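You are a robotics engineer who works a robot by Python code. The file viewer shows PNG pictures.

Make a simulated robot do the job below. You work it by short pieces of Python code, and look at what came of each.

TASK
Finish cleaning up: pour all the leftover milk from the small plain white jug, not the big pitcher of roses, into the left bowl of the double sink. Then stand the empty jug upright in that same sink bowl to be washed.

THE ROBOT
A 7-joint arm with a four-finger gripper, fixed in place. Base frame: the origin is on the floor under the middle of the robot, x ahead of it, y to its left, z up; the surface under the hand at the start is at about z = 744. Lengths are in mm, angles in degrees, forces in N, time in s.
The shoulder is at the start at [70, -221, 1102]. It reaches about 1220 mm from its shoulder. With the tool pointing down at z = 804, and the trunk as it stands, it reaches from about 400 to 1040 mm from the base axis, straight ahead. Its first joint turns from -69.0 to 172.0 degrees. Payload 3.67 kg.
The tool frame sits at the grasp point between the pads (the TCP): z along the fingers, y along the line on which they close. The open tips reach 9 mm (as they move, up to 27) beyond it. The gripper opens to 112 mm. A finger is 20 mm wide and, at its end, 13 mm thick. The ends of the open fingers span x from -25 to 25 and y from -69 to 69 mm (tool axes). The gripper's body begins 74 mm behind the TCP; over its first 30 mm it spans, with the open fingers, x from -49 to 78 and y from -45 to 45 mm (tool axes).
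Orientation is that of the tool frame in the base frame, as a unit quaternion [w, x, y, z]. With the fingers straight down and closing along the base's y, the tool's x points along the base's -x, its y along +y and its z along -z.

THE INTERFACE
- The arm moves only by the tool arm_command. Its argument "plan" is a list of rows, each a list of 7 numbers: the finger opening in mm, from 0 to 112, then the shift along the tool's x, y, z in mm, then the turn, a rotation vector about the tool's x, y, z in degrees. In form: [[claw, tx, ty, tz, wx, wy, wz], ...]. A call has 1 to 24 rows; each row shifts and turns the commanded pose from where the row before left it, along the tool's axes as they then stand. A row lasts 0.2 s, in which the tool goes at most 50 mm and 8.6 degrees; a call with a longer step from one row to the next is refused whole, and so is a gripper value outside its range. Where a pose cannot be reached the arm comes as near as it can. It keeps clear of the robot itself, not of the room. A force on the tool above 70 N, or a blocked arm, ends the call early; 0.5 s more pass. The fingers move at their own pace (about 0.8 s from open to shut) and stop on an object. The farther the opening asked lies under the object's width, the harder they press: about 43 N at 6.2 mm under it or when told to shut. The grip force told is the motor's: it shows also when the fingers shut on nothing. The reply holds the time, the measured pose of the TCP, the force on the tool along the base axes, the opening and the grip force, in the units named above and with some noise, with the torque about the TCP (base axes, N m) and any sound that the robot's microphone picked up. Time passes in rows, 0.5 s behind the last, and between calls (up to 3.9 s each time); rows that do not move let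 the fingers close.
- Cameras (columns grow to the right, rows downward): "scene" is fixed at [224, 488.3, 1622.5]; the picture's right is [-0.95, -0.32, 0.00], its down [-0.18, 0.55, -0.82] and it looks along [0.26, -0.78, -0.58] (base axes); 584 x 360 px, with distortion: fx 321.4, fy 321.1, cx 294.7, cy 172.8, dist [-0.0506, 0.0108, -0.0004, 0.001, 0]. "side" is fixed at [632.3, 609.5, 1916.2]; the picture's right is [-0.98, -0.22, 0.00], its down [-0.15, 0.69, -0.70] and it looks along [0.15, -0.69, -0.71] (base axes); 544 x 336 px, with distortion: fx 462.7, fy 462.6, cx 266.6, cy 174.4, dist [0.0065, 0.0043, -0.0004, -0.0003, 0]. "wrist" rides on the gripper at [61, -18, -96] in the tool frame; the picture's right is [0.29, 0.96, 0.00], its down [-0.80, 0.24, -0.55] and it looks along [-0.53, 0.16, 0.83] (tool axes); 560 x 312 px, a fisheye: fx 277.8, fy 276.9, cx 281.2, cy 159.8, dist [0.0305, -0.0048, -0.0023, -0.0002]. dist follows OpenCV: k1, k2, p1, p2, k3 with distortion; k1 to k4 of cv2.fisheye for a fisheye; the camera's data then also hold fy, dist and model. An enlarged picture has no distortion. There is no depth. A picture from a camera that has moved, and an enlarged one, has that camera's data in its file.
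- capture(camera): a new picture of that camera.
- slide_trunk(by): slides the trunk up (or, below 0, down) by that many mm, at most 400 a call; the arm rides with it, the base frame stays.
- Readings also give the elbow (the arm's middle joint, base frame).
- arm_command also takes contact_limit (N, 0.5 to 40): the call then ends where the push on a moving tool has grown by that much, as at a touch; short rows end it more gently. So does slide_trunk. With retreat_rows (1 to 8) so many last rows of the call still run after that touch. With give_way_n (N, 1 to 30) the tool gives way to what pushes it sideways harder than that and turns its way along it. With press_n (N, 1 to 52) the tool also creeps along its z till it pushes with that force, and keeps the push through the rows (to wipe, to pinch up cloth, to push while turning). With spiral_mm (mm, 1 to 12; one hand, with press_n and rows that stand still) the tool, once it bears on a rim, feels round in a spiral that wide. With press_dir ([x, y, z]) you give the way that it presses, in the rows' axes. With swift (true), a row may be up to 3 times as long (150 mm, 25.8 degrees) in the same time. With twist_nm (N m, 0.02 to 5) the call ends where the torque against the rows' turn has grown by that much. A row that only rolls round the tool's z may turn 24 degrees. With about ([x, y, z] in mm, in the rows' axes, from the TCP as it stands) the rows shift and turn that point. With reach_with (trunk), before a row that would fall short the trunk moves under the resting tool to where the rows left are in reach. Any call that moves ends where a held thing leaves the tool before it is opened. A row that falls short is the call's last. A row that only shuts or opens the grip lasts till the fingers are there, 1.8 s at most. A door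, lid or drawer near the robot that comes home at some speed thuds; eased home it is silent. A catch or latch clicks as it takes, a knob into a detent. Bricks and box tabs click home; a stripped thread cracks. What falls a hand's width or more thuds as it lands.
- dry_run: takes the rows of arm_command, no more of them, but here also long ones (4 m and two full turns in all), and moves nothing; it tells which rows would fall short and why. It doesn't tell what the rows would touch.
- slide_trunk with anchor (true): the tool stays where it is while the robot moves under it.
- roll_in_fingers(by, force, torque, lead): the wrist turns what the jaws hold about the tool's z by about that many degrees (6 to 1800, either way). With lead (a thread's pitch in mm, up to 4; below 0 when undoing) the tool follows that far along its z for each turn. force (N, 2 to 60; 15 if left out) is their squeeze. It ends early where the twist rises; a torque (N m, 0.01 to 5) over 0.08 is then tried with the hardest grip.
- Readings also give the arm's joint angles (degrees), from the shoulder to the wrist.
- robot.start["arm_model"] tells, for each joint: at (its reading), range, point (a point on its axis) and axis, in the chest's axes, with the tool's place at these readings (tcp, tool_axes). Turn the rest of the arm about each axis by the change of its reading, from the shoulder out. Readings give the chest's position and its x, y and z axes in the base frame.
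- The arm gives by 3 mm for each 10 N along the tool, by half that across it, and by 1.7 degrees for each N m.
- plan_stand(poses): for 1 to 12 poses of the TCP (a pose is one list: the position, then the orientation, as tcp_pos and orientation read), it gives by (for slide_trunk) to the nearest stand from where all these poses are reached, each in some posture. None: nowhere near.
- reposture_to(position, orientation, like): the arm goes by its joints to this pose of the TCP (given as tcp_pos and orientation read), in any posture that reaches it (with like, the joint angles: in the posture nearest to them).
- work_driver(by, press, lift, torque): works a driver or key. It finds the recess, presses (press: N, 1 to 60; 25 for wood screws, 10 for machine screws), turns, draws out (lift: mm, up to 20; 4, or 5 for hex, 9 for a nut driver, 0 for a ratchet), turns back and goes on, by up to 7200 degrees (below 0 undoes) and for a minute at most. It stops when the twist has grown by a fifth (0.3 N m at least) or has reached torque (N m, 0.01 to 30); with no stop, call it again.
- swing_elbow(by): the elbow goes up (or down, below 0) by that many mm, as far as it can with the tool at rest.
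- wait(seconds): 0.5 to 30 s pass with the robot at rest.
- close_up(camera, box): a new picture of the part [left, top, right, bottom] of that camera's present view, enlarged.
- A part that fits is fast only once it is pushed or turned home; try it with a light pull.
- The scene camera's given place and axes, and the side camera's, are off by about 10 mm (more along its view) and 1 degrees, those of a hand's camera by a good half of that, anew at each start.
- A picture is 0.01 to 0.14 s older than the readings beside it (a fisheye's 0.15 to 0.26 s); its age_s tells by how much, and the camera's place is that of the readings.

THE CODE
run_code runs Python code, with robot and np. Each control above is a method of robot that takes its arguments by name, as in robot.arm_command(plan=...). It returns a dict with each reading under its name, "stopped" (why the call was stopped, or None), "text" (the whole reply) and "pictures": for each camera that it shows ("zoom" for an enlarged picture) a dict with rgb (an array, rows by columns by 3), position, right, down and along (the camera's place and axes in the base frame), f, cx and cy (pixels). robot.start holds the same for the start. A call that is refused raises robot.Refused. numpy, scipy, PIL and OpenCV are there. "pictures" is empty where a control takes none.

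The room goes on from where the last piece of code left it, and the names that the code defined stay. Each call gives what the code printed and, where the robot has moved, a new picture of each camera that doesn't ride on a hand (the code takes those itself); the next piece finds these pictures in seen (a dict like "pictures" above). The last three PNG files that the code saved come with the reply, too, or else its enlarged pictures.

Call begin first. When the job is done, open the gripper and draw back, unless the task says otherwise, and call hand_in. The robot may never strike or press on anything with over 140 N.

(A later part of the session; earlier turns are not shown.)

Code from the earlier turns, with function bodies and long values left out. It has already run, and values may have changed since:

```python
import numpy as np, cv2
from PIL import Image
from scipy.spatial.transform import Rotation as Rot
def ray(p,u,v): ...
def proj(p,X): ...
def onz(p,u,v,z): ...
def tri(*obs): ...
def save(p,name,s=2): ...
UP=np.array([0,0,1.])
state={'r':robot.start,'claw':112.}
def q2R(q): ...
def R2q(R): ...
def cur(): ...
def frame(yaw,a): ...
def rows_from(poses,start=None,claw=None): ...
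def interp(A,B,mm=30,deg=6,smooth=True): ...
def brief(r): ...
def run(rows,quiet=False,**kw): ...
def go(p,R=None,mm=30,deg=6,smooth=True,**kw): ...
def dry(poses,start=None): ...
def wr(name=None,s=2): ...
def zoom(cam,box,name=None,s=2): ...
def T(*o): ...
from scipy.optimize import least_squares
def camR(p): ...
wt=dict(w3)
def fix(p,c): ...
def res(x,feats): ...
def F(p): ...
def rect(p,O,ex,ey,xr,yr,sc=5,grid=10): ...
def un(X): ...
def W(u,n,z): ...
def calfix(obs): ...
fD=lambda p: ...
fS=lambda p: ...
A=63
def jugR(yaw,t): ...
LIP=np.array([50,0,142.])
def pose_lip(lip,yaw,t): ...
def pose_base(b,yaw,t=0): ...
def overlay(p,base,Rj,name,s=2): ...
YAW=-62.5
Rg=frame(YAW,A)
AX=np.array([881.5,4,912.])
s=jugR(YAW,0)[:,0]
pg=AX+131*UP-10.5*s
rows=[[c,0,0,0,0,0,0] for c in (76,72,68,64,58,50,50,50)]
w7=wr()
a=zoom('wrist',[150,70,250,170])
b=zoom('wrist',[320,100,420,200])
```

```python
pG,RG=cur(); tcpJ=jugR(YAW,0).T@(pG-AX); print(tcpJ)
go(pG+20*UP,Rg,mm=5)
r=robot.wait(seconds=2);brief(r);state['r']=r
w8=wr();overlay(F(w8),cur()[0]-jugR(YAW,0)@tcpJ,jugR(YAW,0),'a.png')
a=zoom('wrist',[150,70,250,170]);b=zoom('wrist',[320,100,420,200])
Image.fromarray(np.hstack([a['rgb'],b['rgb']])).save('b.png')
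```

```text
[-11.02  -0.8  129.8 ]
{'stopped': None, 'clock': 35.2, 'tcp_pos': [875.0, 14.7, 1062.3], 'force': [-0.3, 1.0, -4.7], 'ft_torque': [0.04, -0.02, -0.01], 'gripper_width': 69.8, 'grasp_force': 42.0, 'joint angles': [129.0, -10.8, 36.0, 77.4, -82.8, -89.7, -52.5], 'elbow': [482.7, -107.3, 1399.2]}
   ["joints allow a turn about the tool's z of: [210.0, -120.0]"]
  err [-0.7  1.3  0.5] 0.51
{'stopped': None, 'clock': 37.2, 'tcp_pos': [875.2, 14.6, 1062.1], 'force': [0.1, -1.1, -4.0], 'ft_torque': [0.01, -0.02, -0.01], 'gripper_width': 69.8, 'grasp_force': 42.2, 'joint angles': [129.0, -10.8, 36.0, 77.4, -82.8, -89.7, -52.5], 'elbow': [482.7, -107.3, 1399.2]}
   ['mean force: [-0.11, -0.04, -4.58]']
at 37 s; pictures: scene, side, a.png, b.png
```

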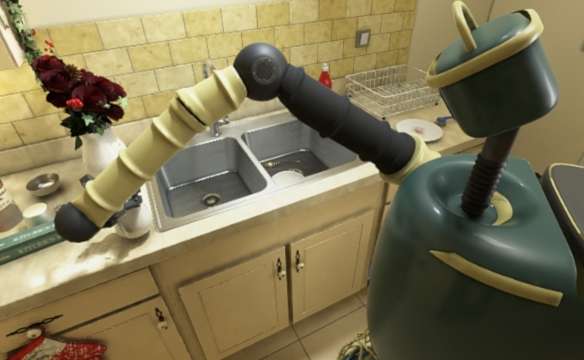

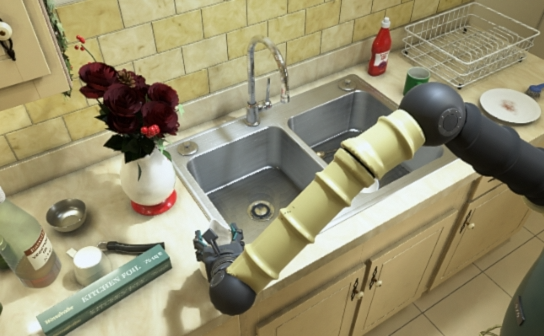

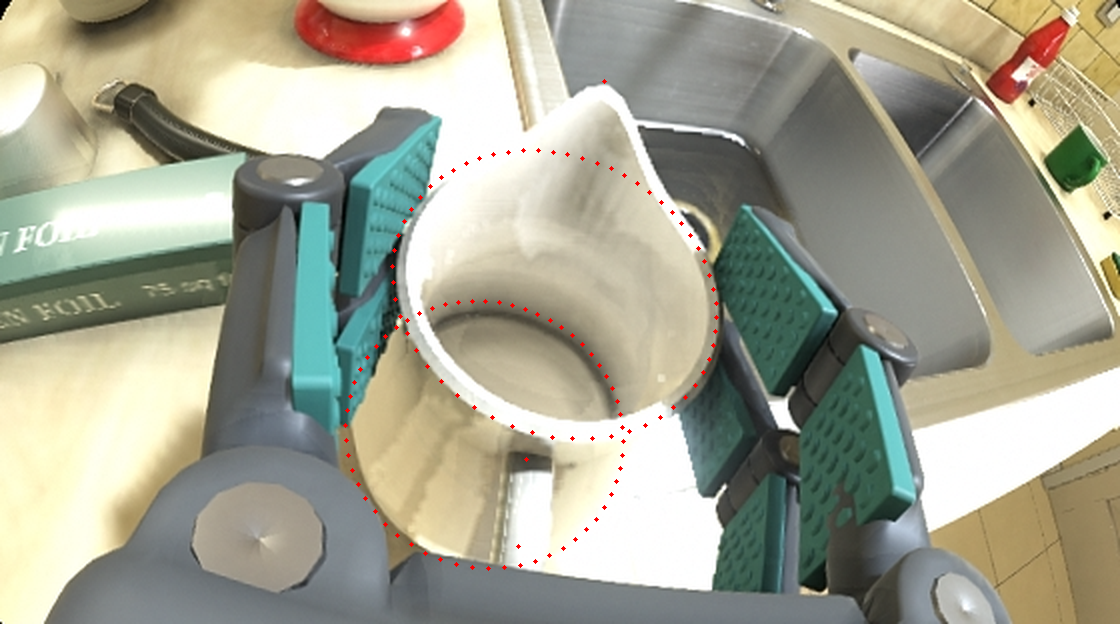

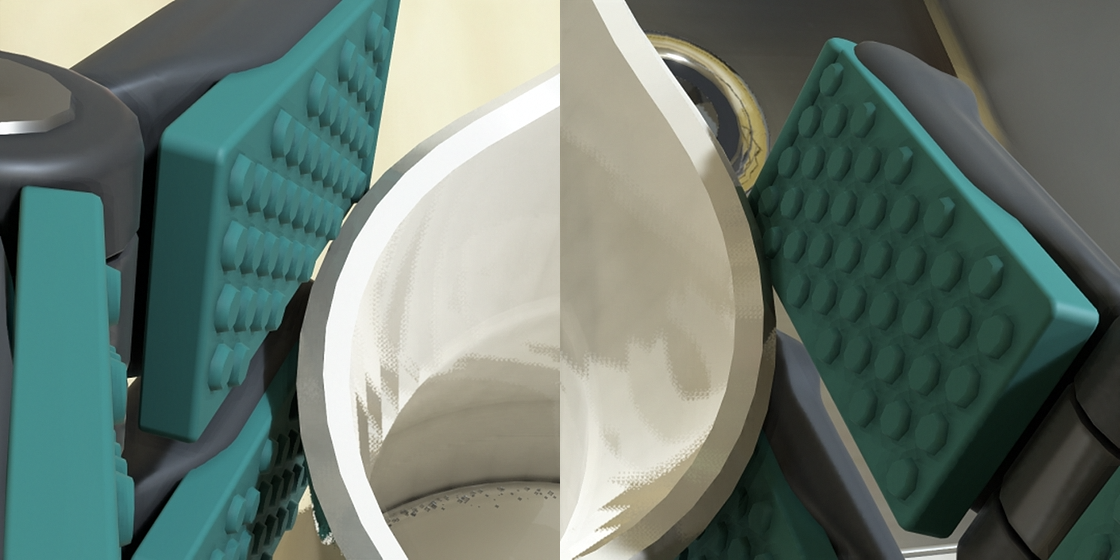

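```python
tcpJ[1]=0
go(cur()[0]+25*UP,Rg,mm=8,quiet=True)
go(*pose_base(W(400,755,957),-88),mm=14,deg=2.5,quiet=True)
go(*pose_lip(W(335,765,1060),-112,30),mm=12,deg=3)
r=robot.wait(seconds=1);brief(r);state['r']=r
def jugnow():
    p,R=cur();Rj=R@frame(0,A).T;return p-Rj@tcpJ,Rj
w9=wr();overlay(F(w9),*jugnow(),'a.png')
def contacts(name):
    a=zoom('wrist',[150,70,250,170]);b=zoom('wrist',[320,100,420,200])
    Image.fromarray(np.hstack([a['rgb'],b['rgb']])).save(name)
contacts('b.png')
```

```text
err [ 1.1 -3.2 -1.2] 0.37
  err [-2.72  1.51  1.7 ] 0.36
{'stopped': None, 'clock': 47.3, 'tcp_pos': [801.6, -248.3, 1080.5], 'force': [0.4, 0.8, -4.3], 'ft_torque': [-0.11, 0.03, -0.03], 'gripper_width': 69.8, 'grasp_force': 41.9, 'joint angles': [134.5, 17.1, 33.2, 83.0, -56.9, -93.9, -33.1], 'elbow': [449.7, -354.9, 1431.0]}
   ["joints allow a turn about the tool's z of: [220.0, -140.0]"]
  err [1.7  1.11 0.56] 0.33
{'stopped': None, 'clock': 48.3, 'tcp_pos': [801.5, -248.3, 1080.5], 'force': [-0.4, -0.8, -4.7], 'ft_torque': [0.02, -0.02, 0.04], 'gripper_width': 69.8, 'grasp_force': 42.6, 'joint angles': [134.5, 17.2, 33.3, 83.1, -56.9, -93.8, -33.0], 'elbow': [449.8, -355.9, 1430.0]}
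   ['mean force: [0.12, 0.06, -4.88]']
at 50 s; pictures: scene, side, a.png, b.png
```

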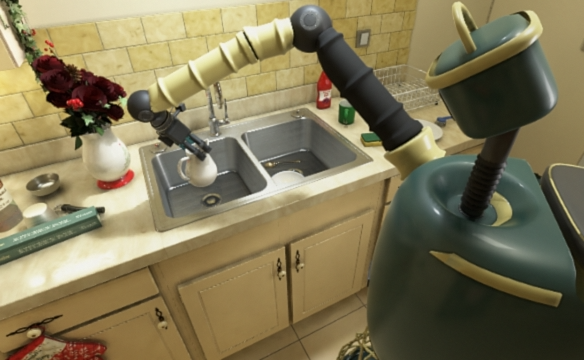

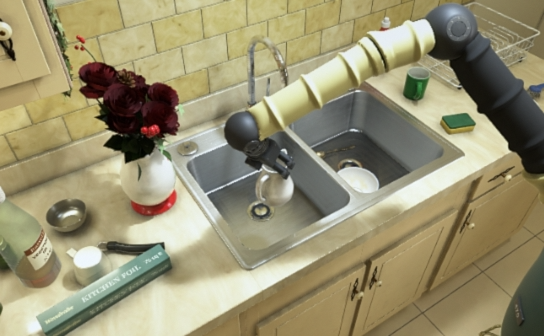

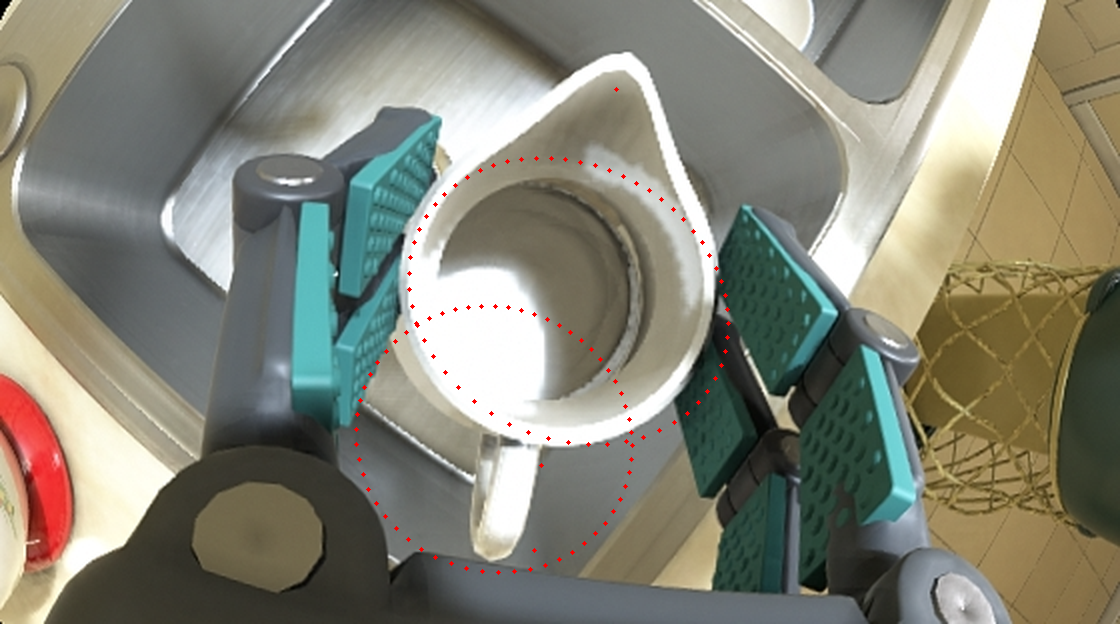

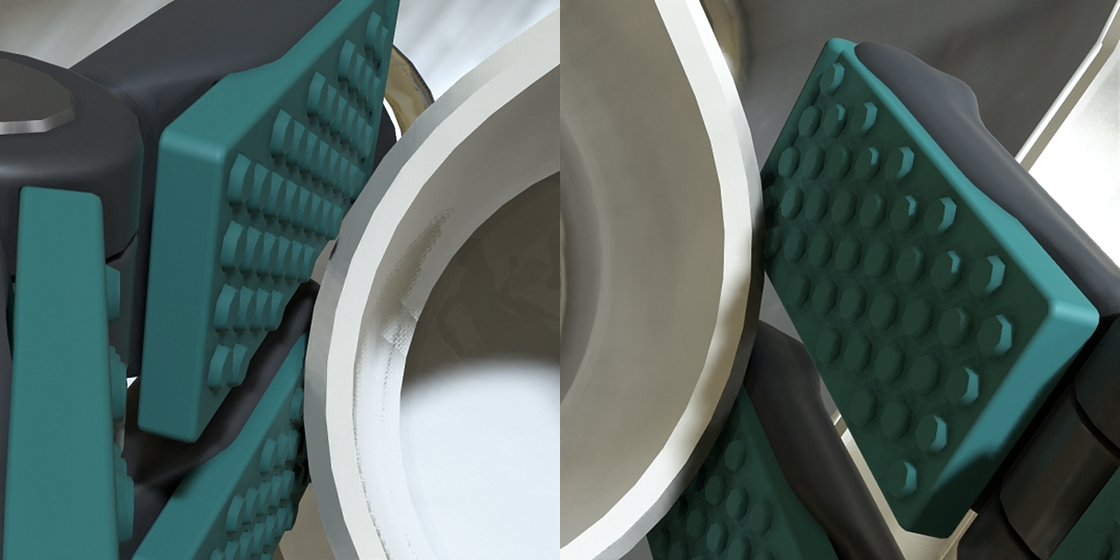

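```python
def fitjug(p,rimpts,tip,extra=(),x0=None,verbose=True):
    # jug pose (base, rotation) from outer rim points and the spout tip, 2x picture coordinates
    b0,Rj0=x0 or jugnow()
    c0=b0+Rj0@[0,0,128]
    th=np.linspace(0,2*np.pi,720);ring=np.c_[35.2*np.cos(th),35.2*np.sin(th),0*th]
    def mk(x):
        R=Rj0@Rot.from_rotvec(x[3:],degrees=True).as_matrix();return c0+x[:3],R
    def f(x):
        c,R=mk(x);uv=proj(p,c+ring@R.T)*2+.5
        r=[np.min(np.linalg.norm(uv-q,axis=1)) for q in rimpts]
        for P,q in [(LIP,tip)]+list(extra): r+=list(proj(p,c+R@(np.array(P)-[0,0,128]))[0]*2+.5-q)
        return np.r_[r,x[:3]/10,x[3:]/30]
    o=least_squares(f,np.zeros(6),diff_step=None,x_scale=1.0);c,R=mk(o.x)
    if verbose: print('shift',o.x,'rms',np.sqrt(np.mean(o.fun**2)),'axis',R[:,2],'tilt fwd',np.degrees(np.arcsin(-R[2,0])),'side',np.degrees(np.arcsin(R[2,1])))
    return c-R@[0,0,128],R
b,Rj=fitjug(F(w9),[(402,290),(412,345),(450,405),(500,437),(570,445),(640,420),(690,370),(716,300),(714,250),(412,225)],(628,54),extra=[((-35,0,115),(510,432))])
overlay(F(w9),b,Rj,'a.png')
zoom('scene',[130,100,250,210],'b.png')
```

```text
shift [  4.86  -0.94  -3.2  -13.75 -24.82 -10.03] rms 1.4074754877336966 axis [ 0.21 -0.19  0.96] tilt fwd 4.256709853677724 side -16.078567458878922
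at 51 s; pictures: a.png, b.png
```

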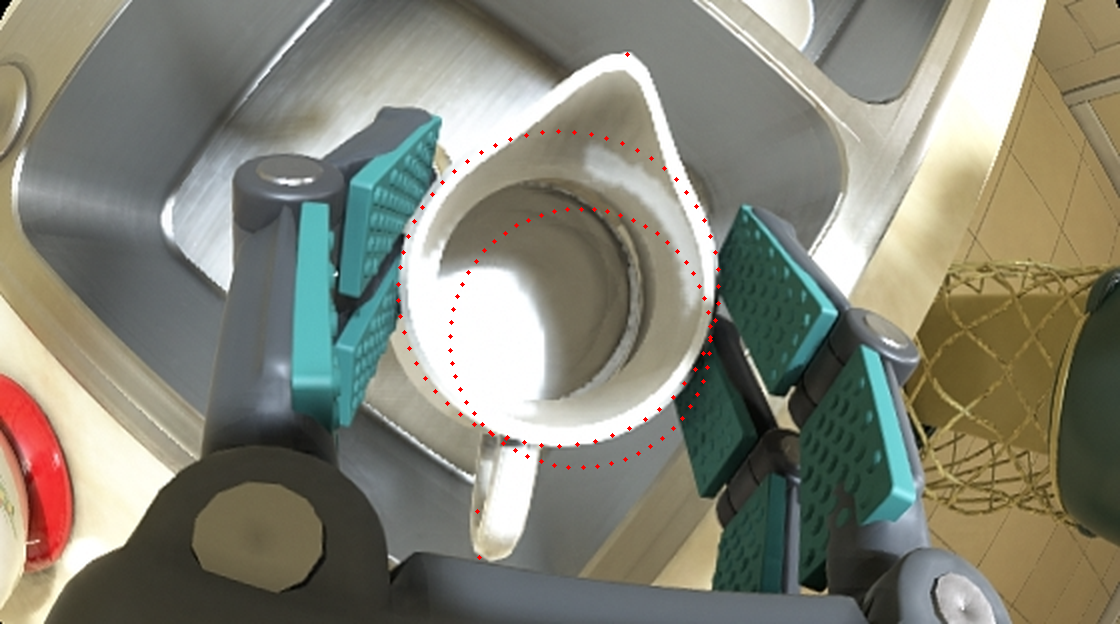

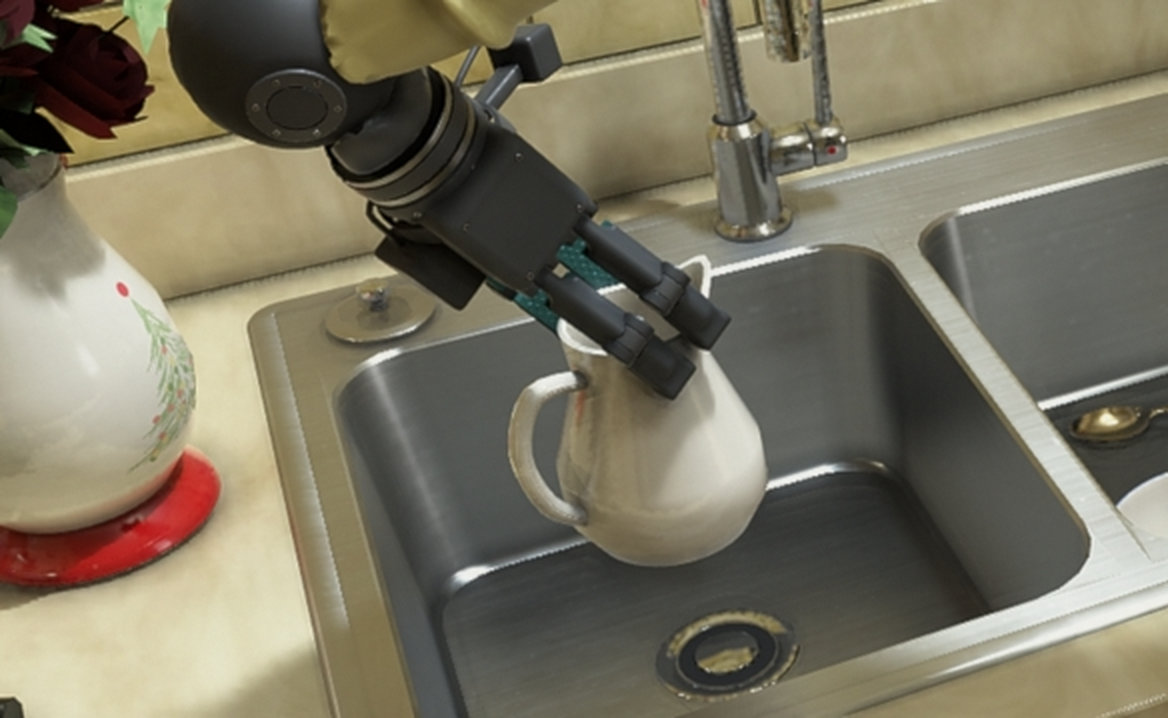

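```python
go(cur()[0]+10*UP,mm=4,quiet=True)
Y2=-70;Rb=frame(Y2,33);s2=jugR(Y2,0)[:,0]
tgt=W(640,630,1090)-9*s2
go(tgt,Rb,mm=13,deg=2.5)
w10=wr('a.png')
```

```text
err [-0.4 -0.3 -0.2] 0.0
{'stopped': None, 'clock': 57.5, 'tcp_pos': [895.1, 13.6, 1088.2], 'force': [1.5, 0.3, -4.9], 'ft_torque': [0.03, 0.0, 0.01], 'gripper_width': 69.8, 'grasp_force': 41.7, 'joint angles': [126.4, -1.8, 45.0, 66.5, -65.6, -88.4, -60.3], 'elbow': [505.0, -179.7, 1387.2]}
   ["joints allow a turn about the tool's z of: [200.0, -110.0]"]
{'stopped': None, 'clock': 58.2, 'tcp_pos': [895.6, 15.6, 1088.8], 'force': [-0.6, -0.8, -3.6], 'ft_torque': [0.01, 0.0, -0.01], 'gripper_width': 69.8, 'grasp_force': 42.0, 'joint angles': [126.3, -1.9, 45.1, 66.4, -65.7, -88.2, -60.7], 'elbow': [501.2, -175.3, 1387.7]}
   ["joints allow a turn about the tool's z of: [200.0, -110.0]"]
  err [ 0.65  0.07 -1.2 ] 0.28
at 58 s; pictures: scene, side, a.png
```

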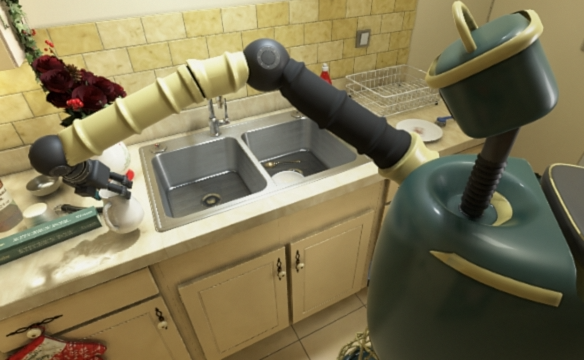

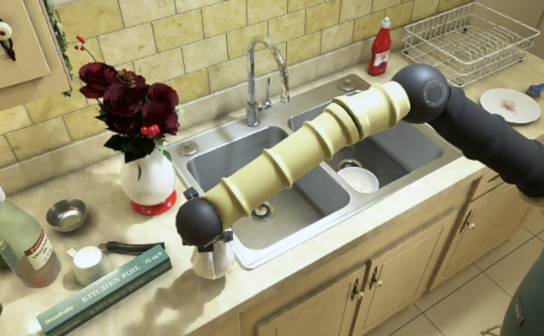

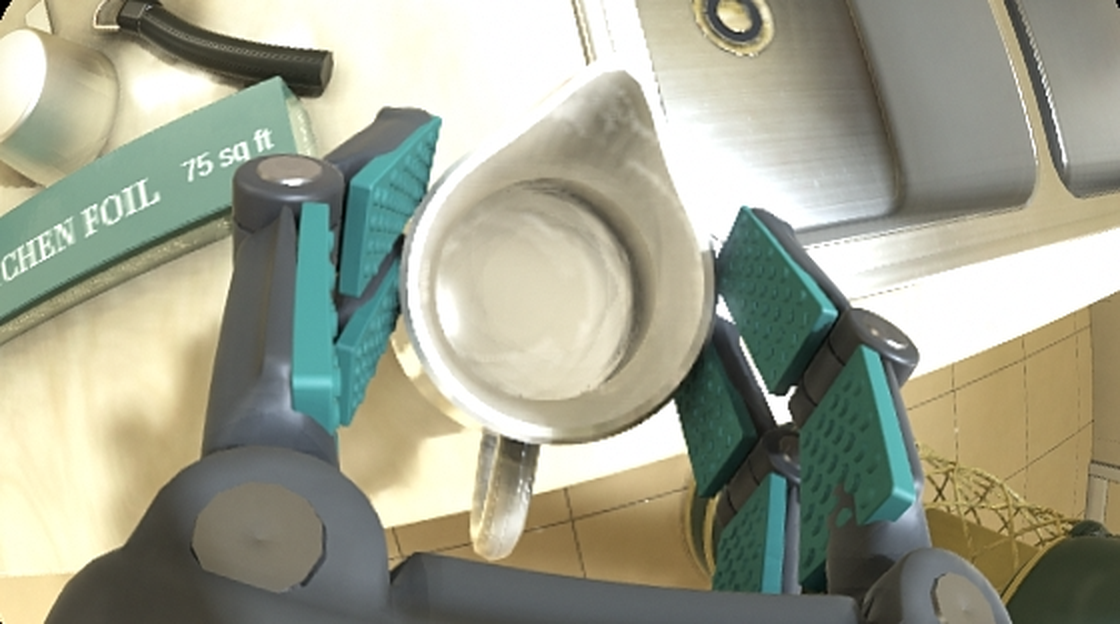

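```python
go(cur()[0]-25*UP,mm=5,contact_limit=3,quiet=True)
r=run(rows_from(interp(cur(),(cur()[0]-26*UP,cur()[1]),1.2,3,False)),contact_limit=4)
r=robot.wait(seconds=1);brief(r);state['r']=r
w10=wr('a.png');zoom('scene',[80,160,180,250],'b.png')
```

```text
err [ 1.2 -1.5  0.5] 0.28
{'stopped': "stopped in row 14: the force on the tool changed by as much as was asked; the commanded pose now lies on the row's line, as far along as the tool got", 'clock': 63.3, 'tcp_pos': [895.6, 15.0, 1051.1], 'force': [-0.6, 0.8, -2.5], 'ft_torque': [-0.04, 0.01, 0.01], 'gripper_width': 69.8, 'grasp_force': 41.6, 'joint angles': [124.6, -2.0, 44.3, 68.1, -67.0, -85.9, -58.2], 'elbow': [512.1, -176.9, 1374.5]}
   ["joints allow a turn about the tool's z of: [200.0, -110.0]", "stopped in row 14: the force on the tool changed by as much as was asked; the commanded pose now lies on the row's line, as far along as the tool got"]
{'stopped': None, 'clock': 64.3, 'tcp_pos': [895.5, 15.3, 1051.1], 'force': [0.8, -0.4, -1.8], 'ft_torque': [-0.05, -0.17, -0.02], 'gripper_width': 69.8, 'grasp_force': 43.0, 'joint angles': [124.6, -2.0, 44.3, 68.0, -66.9, -86.0, -58.3], 'elbow': [510.5, -182.4, 1376.1]}
   ['mean force: [0.05, -0.54, -2.05]']
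at 64 s; pictures: scene, side, a.png, b.png
```

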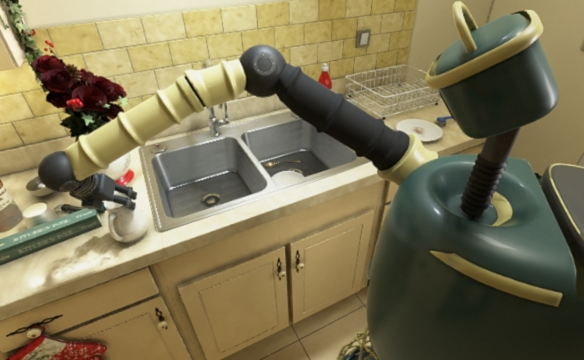

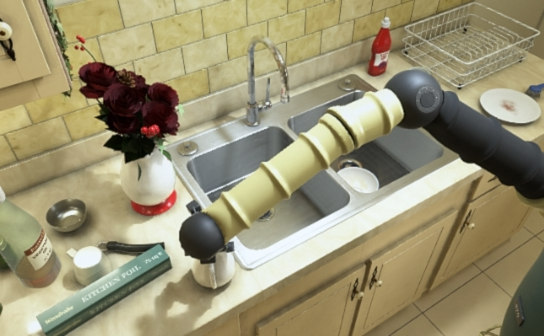

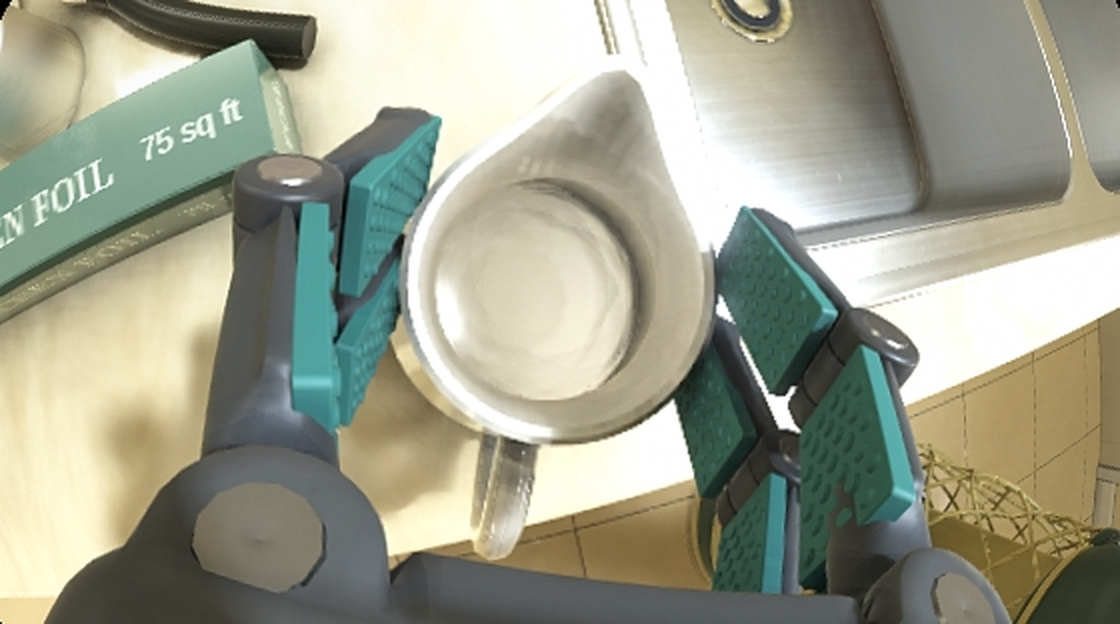

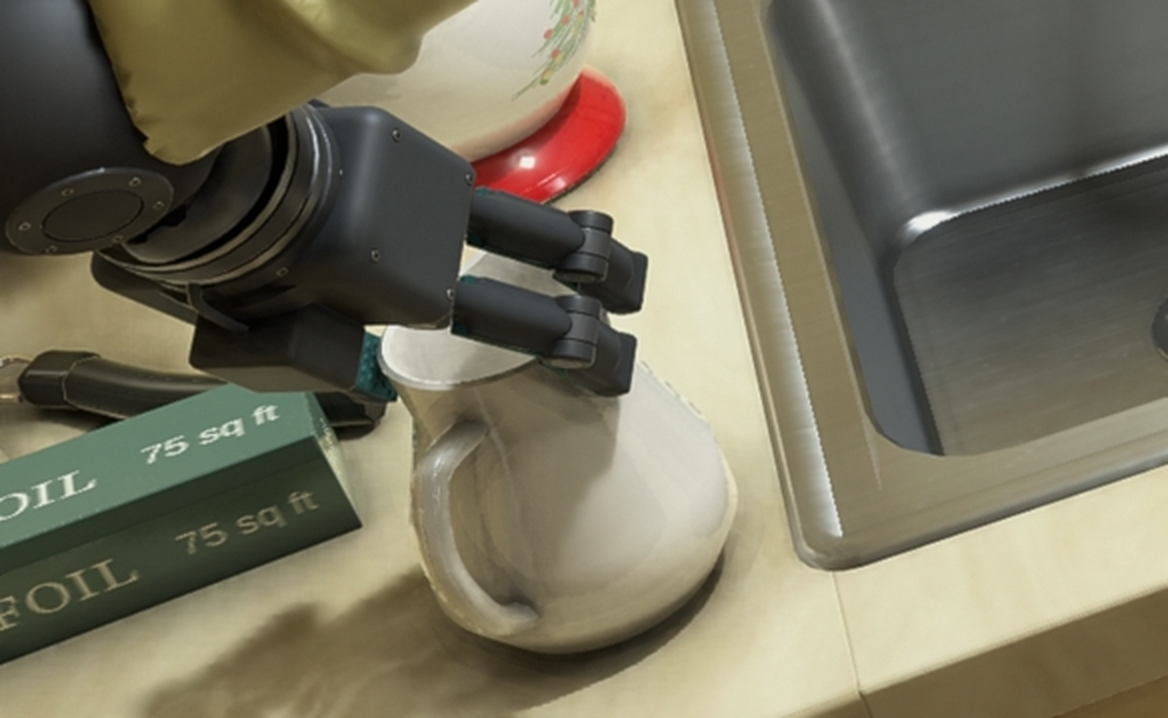

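```python
r=run(rows_from(interp(cur(),(cur()[0]-2*UP,cur()[1]),0.7,3,False))+[[50,0,0,0,0,0,0]]*4)
r=run([[c,0,0,0,0,0,0] for c in (64,67,70,73,76,80,90,100,100)]);state['claw']=100.
w11=wr('a.png');zoom('scene',[80,160,180,250],'b.png')
```

```text
{'stopped': None, 'clock': 65.7, 'tcp_pos': [896.1, 16.2, 1050.0], 'force': [0.2, 0.7, 0.9], 'ft_torque': [-0.04, -0.23, 0.05], 'gripper_width': 69.8, 'grasp_force': 42.2, 'joint angles': [124.7, -2.0, 44.2, 68.3, -67.0, -85.7, -58.2], 'elbow': [512.8, -178.8, 1375.4]}
   ['mean force: [0.65, 0.91, 0.05]', "joints allow a turn about the tool's z of: [200.0, -110.0]"]
{'stopped': None, 'clock': 69.2, 'tcp_pos': [896.3, 16.6, 1050.4], 'force': [0.4, -1.2, 0.0], 'ft_torque': [0.01, -0.04, 0.01], 'gripper_width': 99.6, 'grasp_force': 0.1, 'joint angles': [124.7, -2.1, 44.1, 68.1, -66.9, -85.9, -58.3], 'elbow': [510.7, -178.1, 1374.7]}
   ['mean force: [-0.06, 0.08, -0.26]', "joints allow a turn about the tool's z of: [200.0, -110.0]"]
at 69 s; pictures: scene, side, a.png, b.png
```

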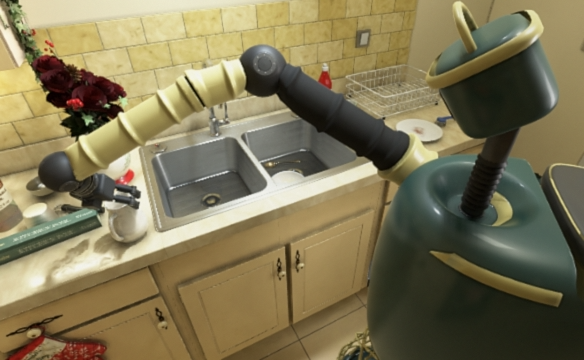

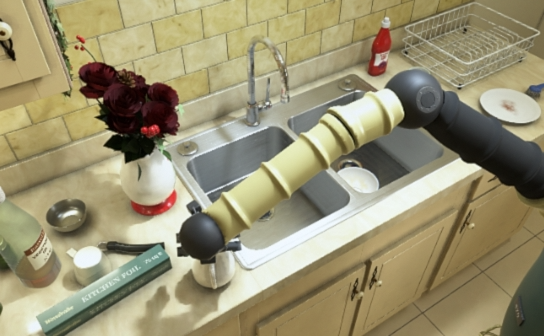

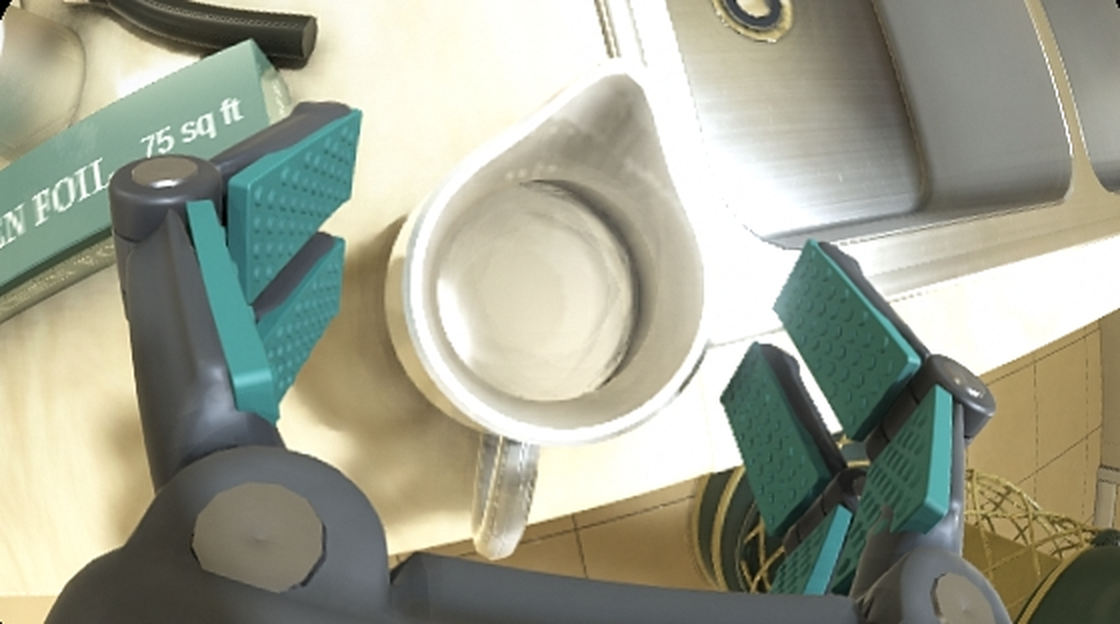

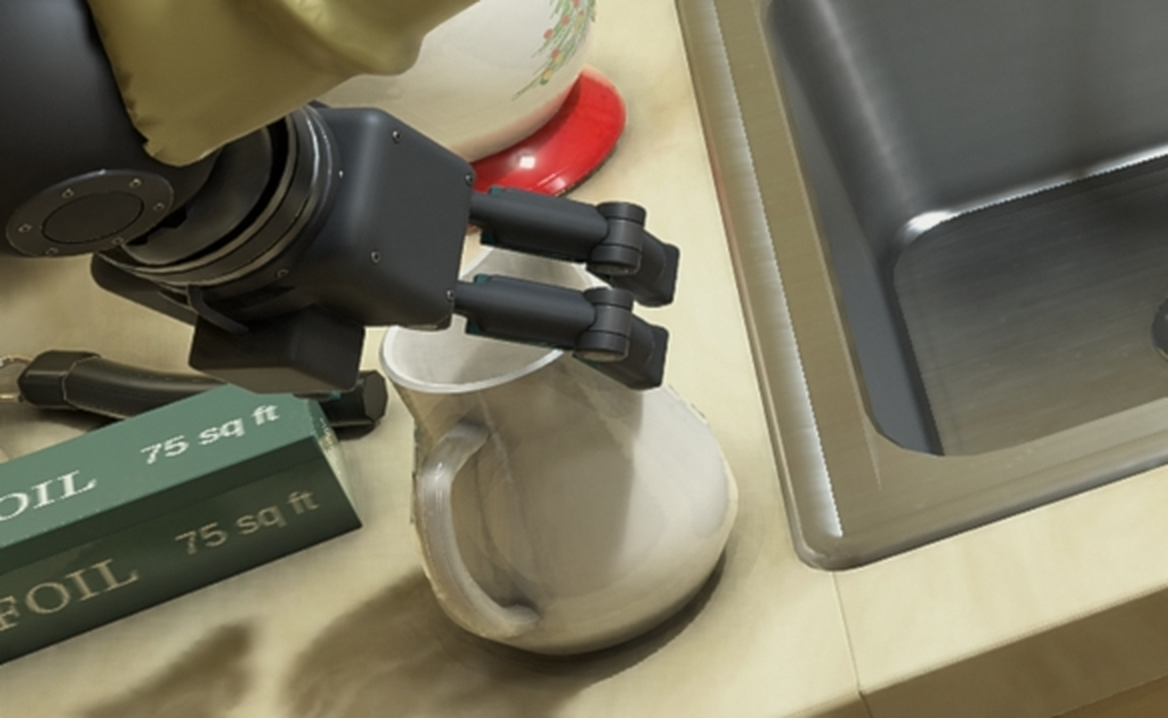

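```python
def circ(P):
    P=np.array(P)[:,:2];M=np.c_[2*P,np.ones(len(P))];c=np.linalg.lstsq(M,(P**2).sum(1),rcond=None)[0];return c[:2],np.sqrt(c[2]+c[0]**2+c[1]**2)
rp=[(402,290),(412,345),(450,405),(500,437),(570,445),(640,420),(690,370),(714,300),(412,225)]
for zz in(1038,1040,1042): print(zz,circ([onz(F(w11),u/2,v/2,zz) for u,v in rp]))
hp=onz(F(w11),495/2,557/2,1000);tp=onz(F(w11),628/2,57/2,1054);d=tp-hp;print(hp,tp,np.degrees(np.arctan2(d[1],d[0])))
p,R=cur();go(p-50*R[:,2],mm=10,quiet=True)
c,_=circ([onz(F(w11),u/2,v/2,1040) for u,v in rp]);AX=np.r_[c,912.];YAW=float(np.degrees(np.arctan2(d[1],d[0])))
A=50;s=jugR(YAW,0)[:,0];Rg=frame(YAW,A);pg=AX-77*s+107*UP
go(pg-60*Rg[:,2],Rg,mm=12,deg=3)
w12=wr();overlay(F(w12),AX,jugR(YAW,0),'a.png')
uv=proj(F(w12),AX-60*s+100*UP)[0]
zw12=zoom('wrist',[uv[0]-70,uv[1]-70,uv[0]+70,uv[1]+70]);overlay(F(zw12),AX,jugR(YAW,0),'b.png')
```

```text
1038 (array([899.77,   9.72]), np.float64(35.40618455083385))
1040 (array([900.  ,   9.99]), np.float64(34.813882400526474))
1042 (array([900.23,  10.25]), np.float64(34.22158025021218))
[ 868.     84.19 1000.  ] [ 916.95  -35.78 1054.  ] -67.80693711091
  err [-2.75 -1.32 -0.1 ] 0.52
{'stopped': None, 'clock': 73.9, 'tcp_pos': [856.1, 124.3, 1056.0], 'force': [-0.1, -0.1, 0.3], 'ft_torque': [-0.02, 0.0, -0.06], 'gripper_width': 99.6, 'grasp_force': 0.0, 'joint angles': [125.4, -16.6, 41.2, 64.2, -69.9, -93.7, -54.5], 'elbow': [487.3, -51.6, 1365.5]}
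   ["joints allow a turn about the tool's z of: [60.0, -120.0]"]
  err [ 2.55  0.46 -1.57] 0.4
at 74 s; pictures: scene, side, a.png, b.png
```

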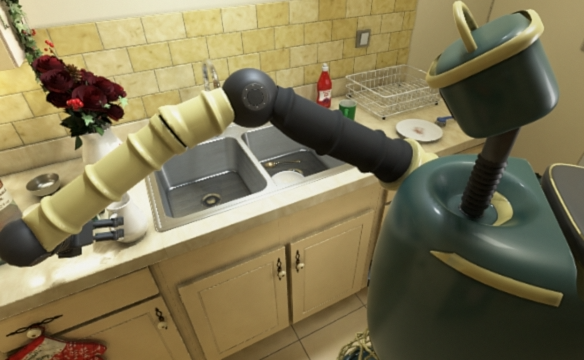

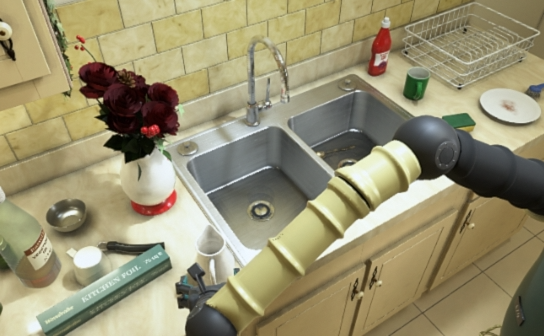

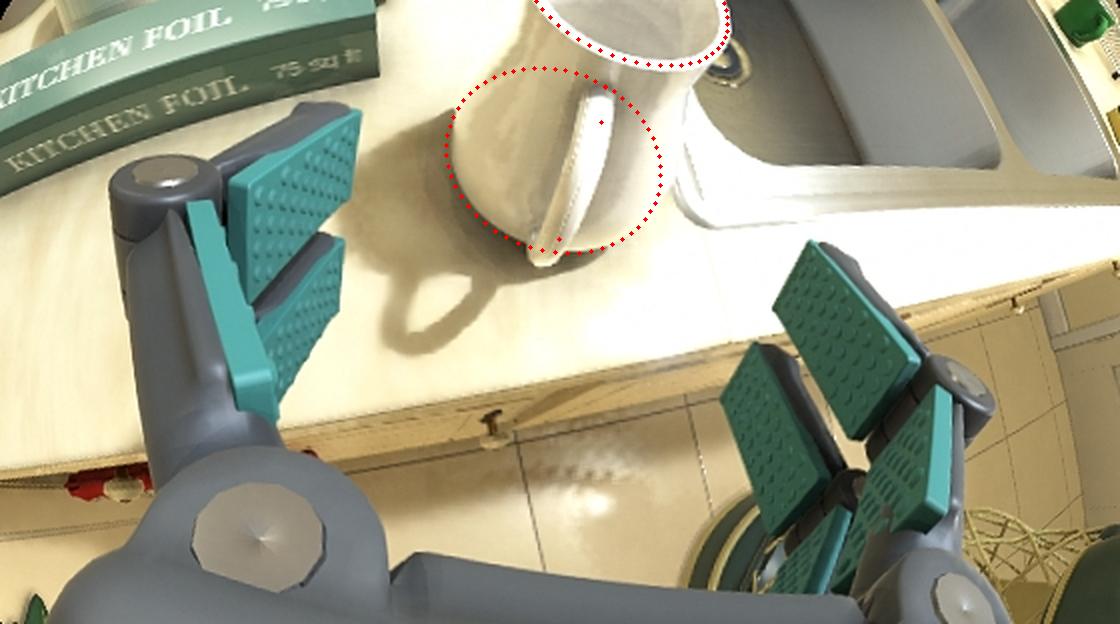

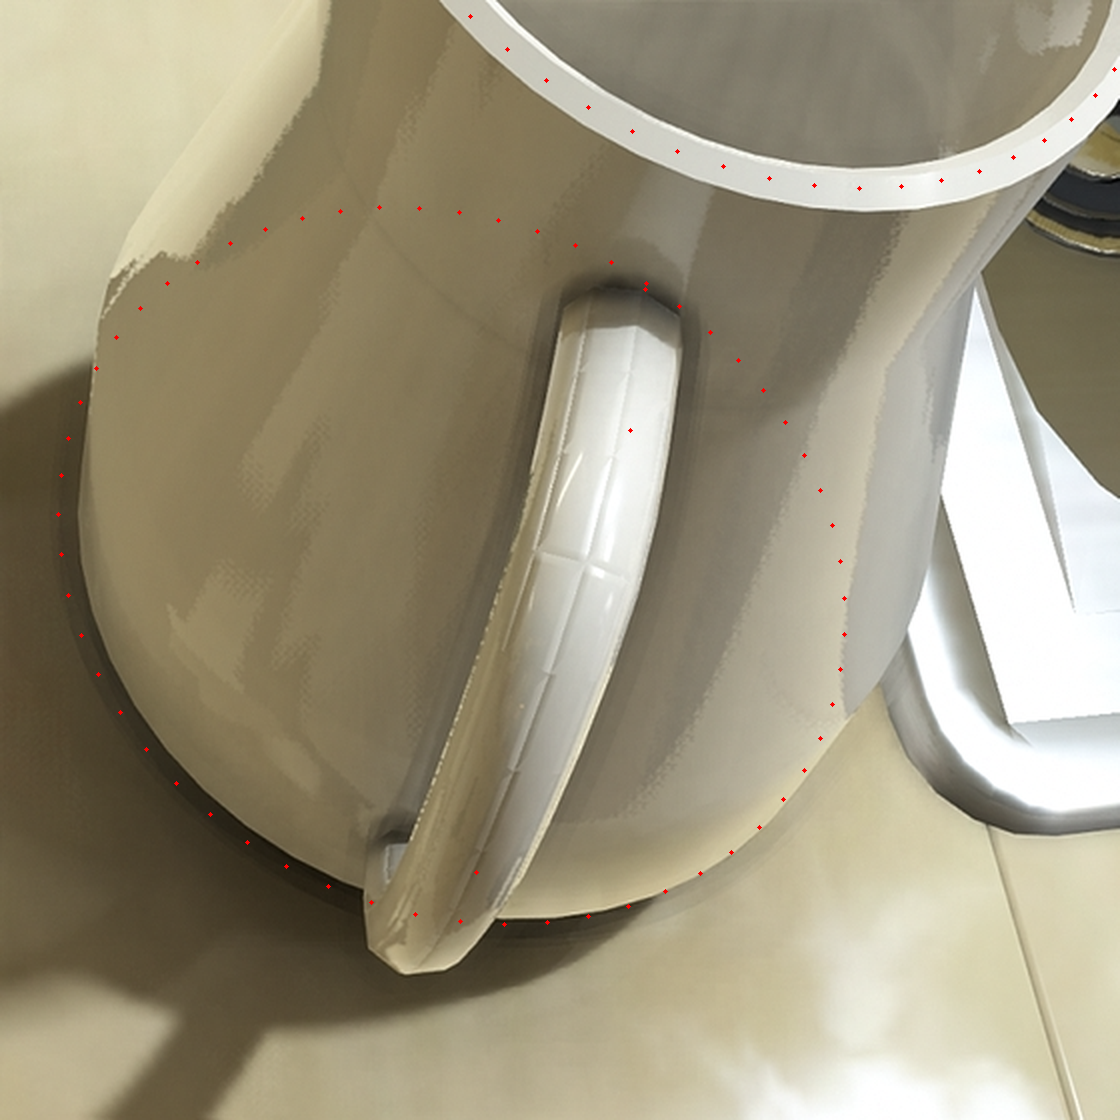

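```python
lat=jugR(YAW,0)[:,1]
AX=AX+0.8*lat-0.7*s
pg=AX-76*s+104*UP
r=run([[45,0,0,0,0,0,0]]*2,quiet=True);state['claw']=45.
go(pg-8*Rg[:,2],Rg,mm=8,deg=3,contact_limit=3)
go(pg,Rg,mm=3,deg=3)
w13=wr();overlay(F(w13),AX,jugR(YAW,0),'a.png')
zoom('scene',[80,180,170,260],'b.png')
```

```text
{'stopped': None, 'clock': 77.8, 'tcp_pos': [867.9, 86.2, 1020.5], 'force': [1.4, -0.4, 0.2], 'ft_torque': [0.02, 0.02, 0.02], 'gripper_width': 44.8, 'grasp_force': 0.0, 'joint angles': [124.0, -13.9, 39.3, 67.6, -71.8, -90.0, -52.6], 'elbow': [499.5, -76.0, 1359.0]}
   ["joints allow a turn about the tool's z of: [110.0, -120.0]"]
  err [-1.55 -0.78 -0.64] 0.24
{'stopped': None, 'clock': 79.2, 'tcp_pos': [873.9, 79.9, 1016.5], 'force': [-0.7, -0.3, 0.2], 'ft_torque': [0.0, 0.05, 0.02], 'gripper_width': 44.8, 'grasp_force': 0.1, 'joint angles': [123.6, -13.8, 38.9, 67.4, -72.0, -89.6, -52.7], 'elbow': [502.4, -74.8, 1356.3]}
   ["joints allow a turn about the tool's z of: [110.0, -120.0]"]
  err [ 2.13 -1.41  0.5 ] 0.28
at 79 s; pictures: scene, side, a.png, b.png
```

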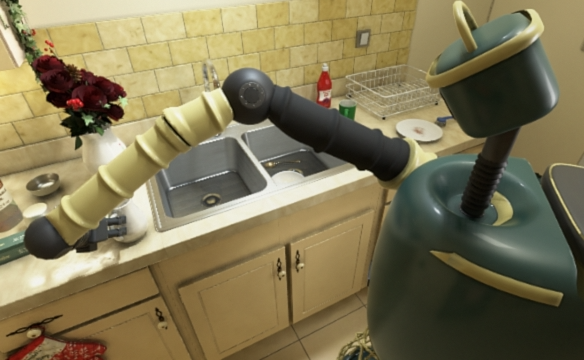

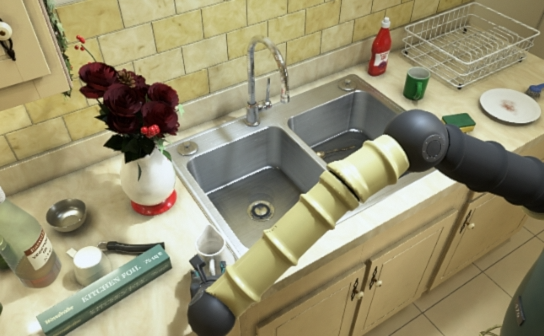

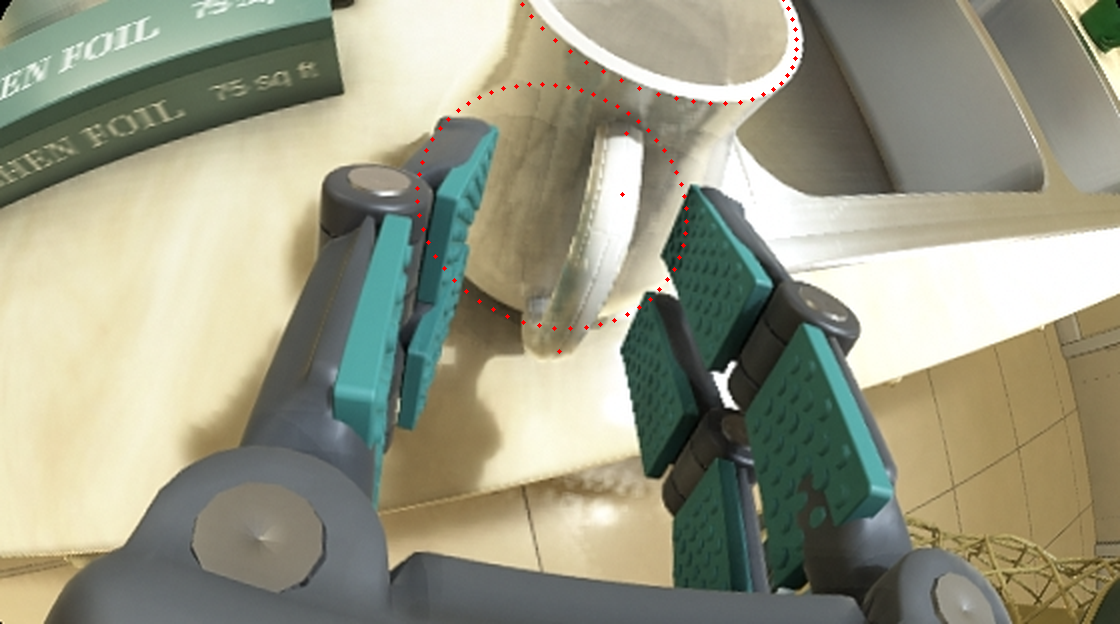

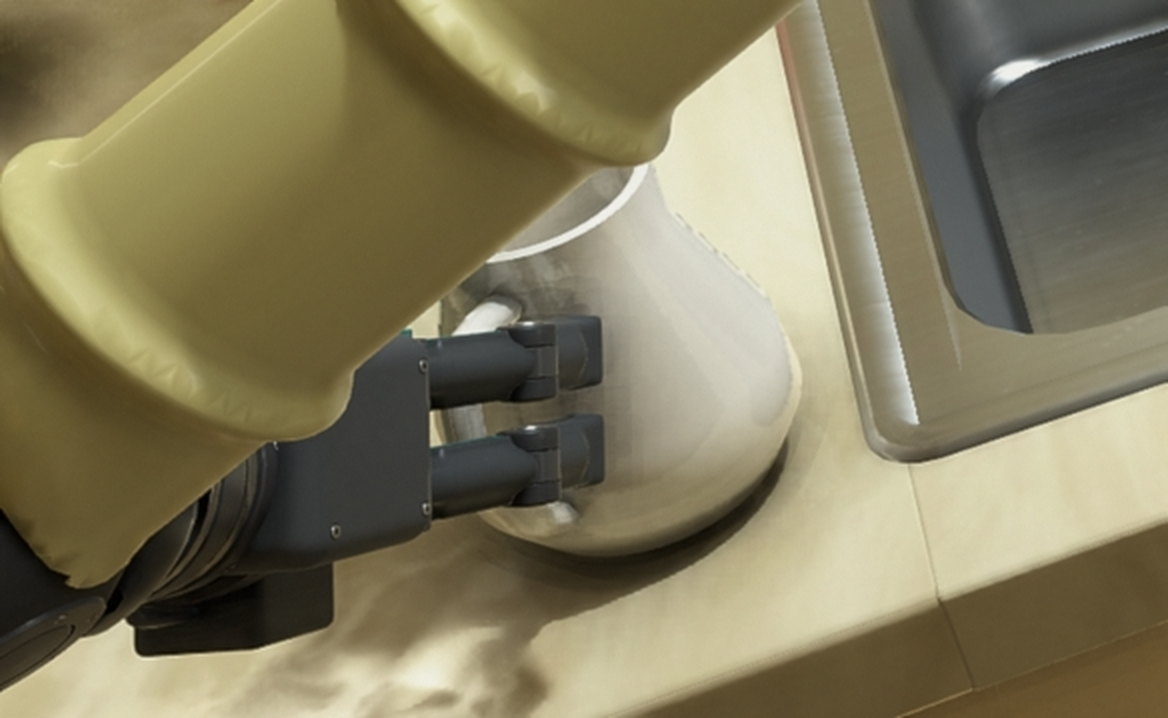

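```python
for uv,x in(((620,127),33),((547,352),-13)):
    o,d=ray(F(wt),uv[0]/2,uv[1]/2);print(o+d*(x-o[0])/d[0])
r=run([[45,0,0.8,0,0,0,0]]*2,quiet=True)
r=run([[c,0,0,0,0,0,0] for c in (35,26,20,16,13,10,7,3,0,0,0)]);state['claw']=0.
w14=wr();overlay(F(w14),AX,jugR(YAW,0),'a.png')
zoom('scene',[80,180,170,260],'b.png')
```

```text
[33.    2.51 25.28]
[-13.    -0.26   3.66]
{'stopped': None, 'clock': 84.0, 'tcp_pos': [872.2, 82.1, 1017.2], 'force': [-3.3, -0.4, 2.5], 'ft_torque': [-0.03, 0.09, -0.13], 'gripper_width': 11.3, 'grasp_force': 42.9, 'joint angles': [123.8, -13.8, 38.8, 67.8, -71.8, -89.3, -52.5], 'elbow': [500.1, -78.1, 1358.4]}
   ['mean force: [-0.59, -0.17, 0.39]', "joints allow a turn about the tool's z of: [110.0, -120.0]"]
at 84 s; pictures: scene, side, a.png, b.png
```

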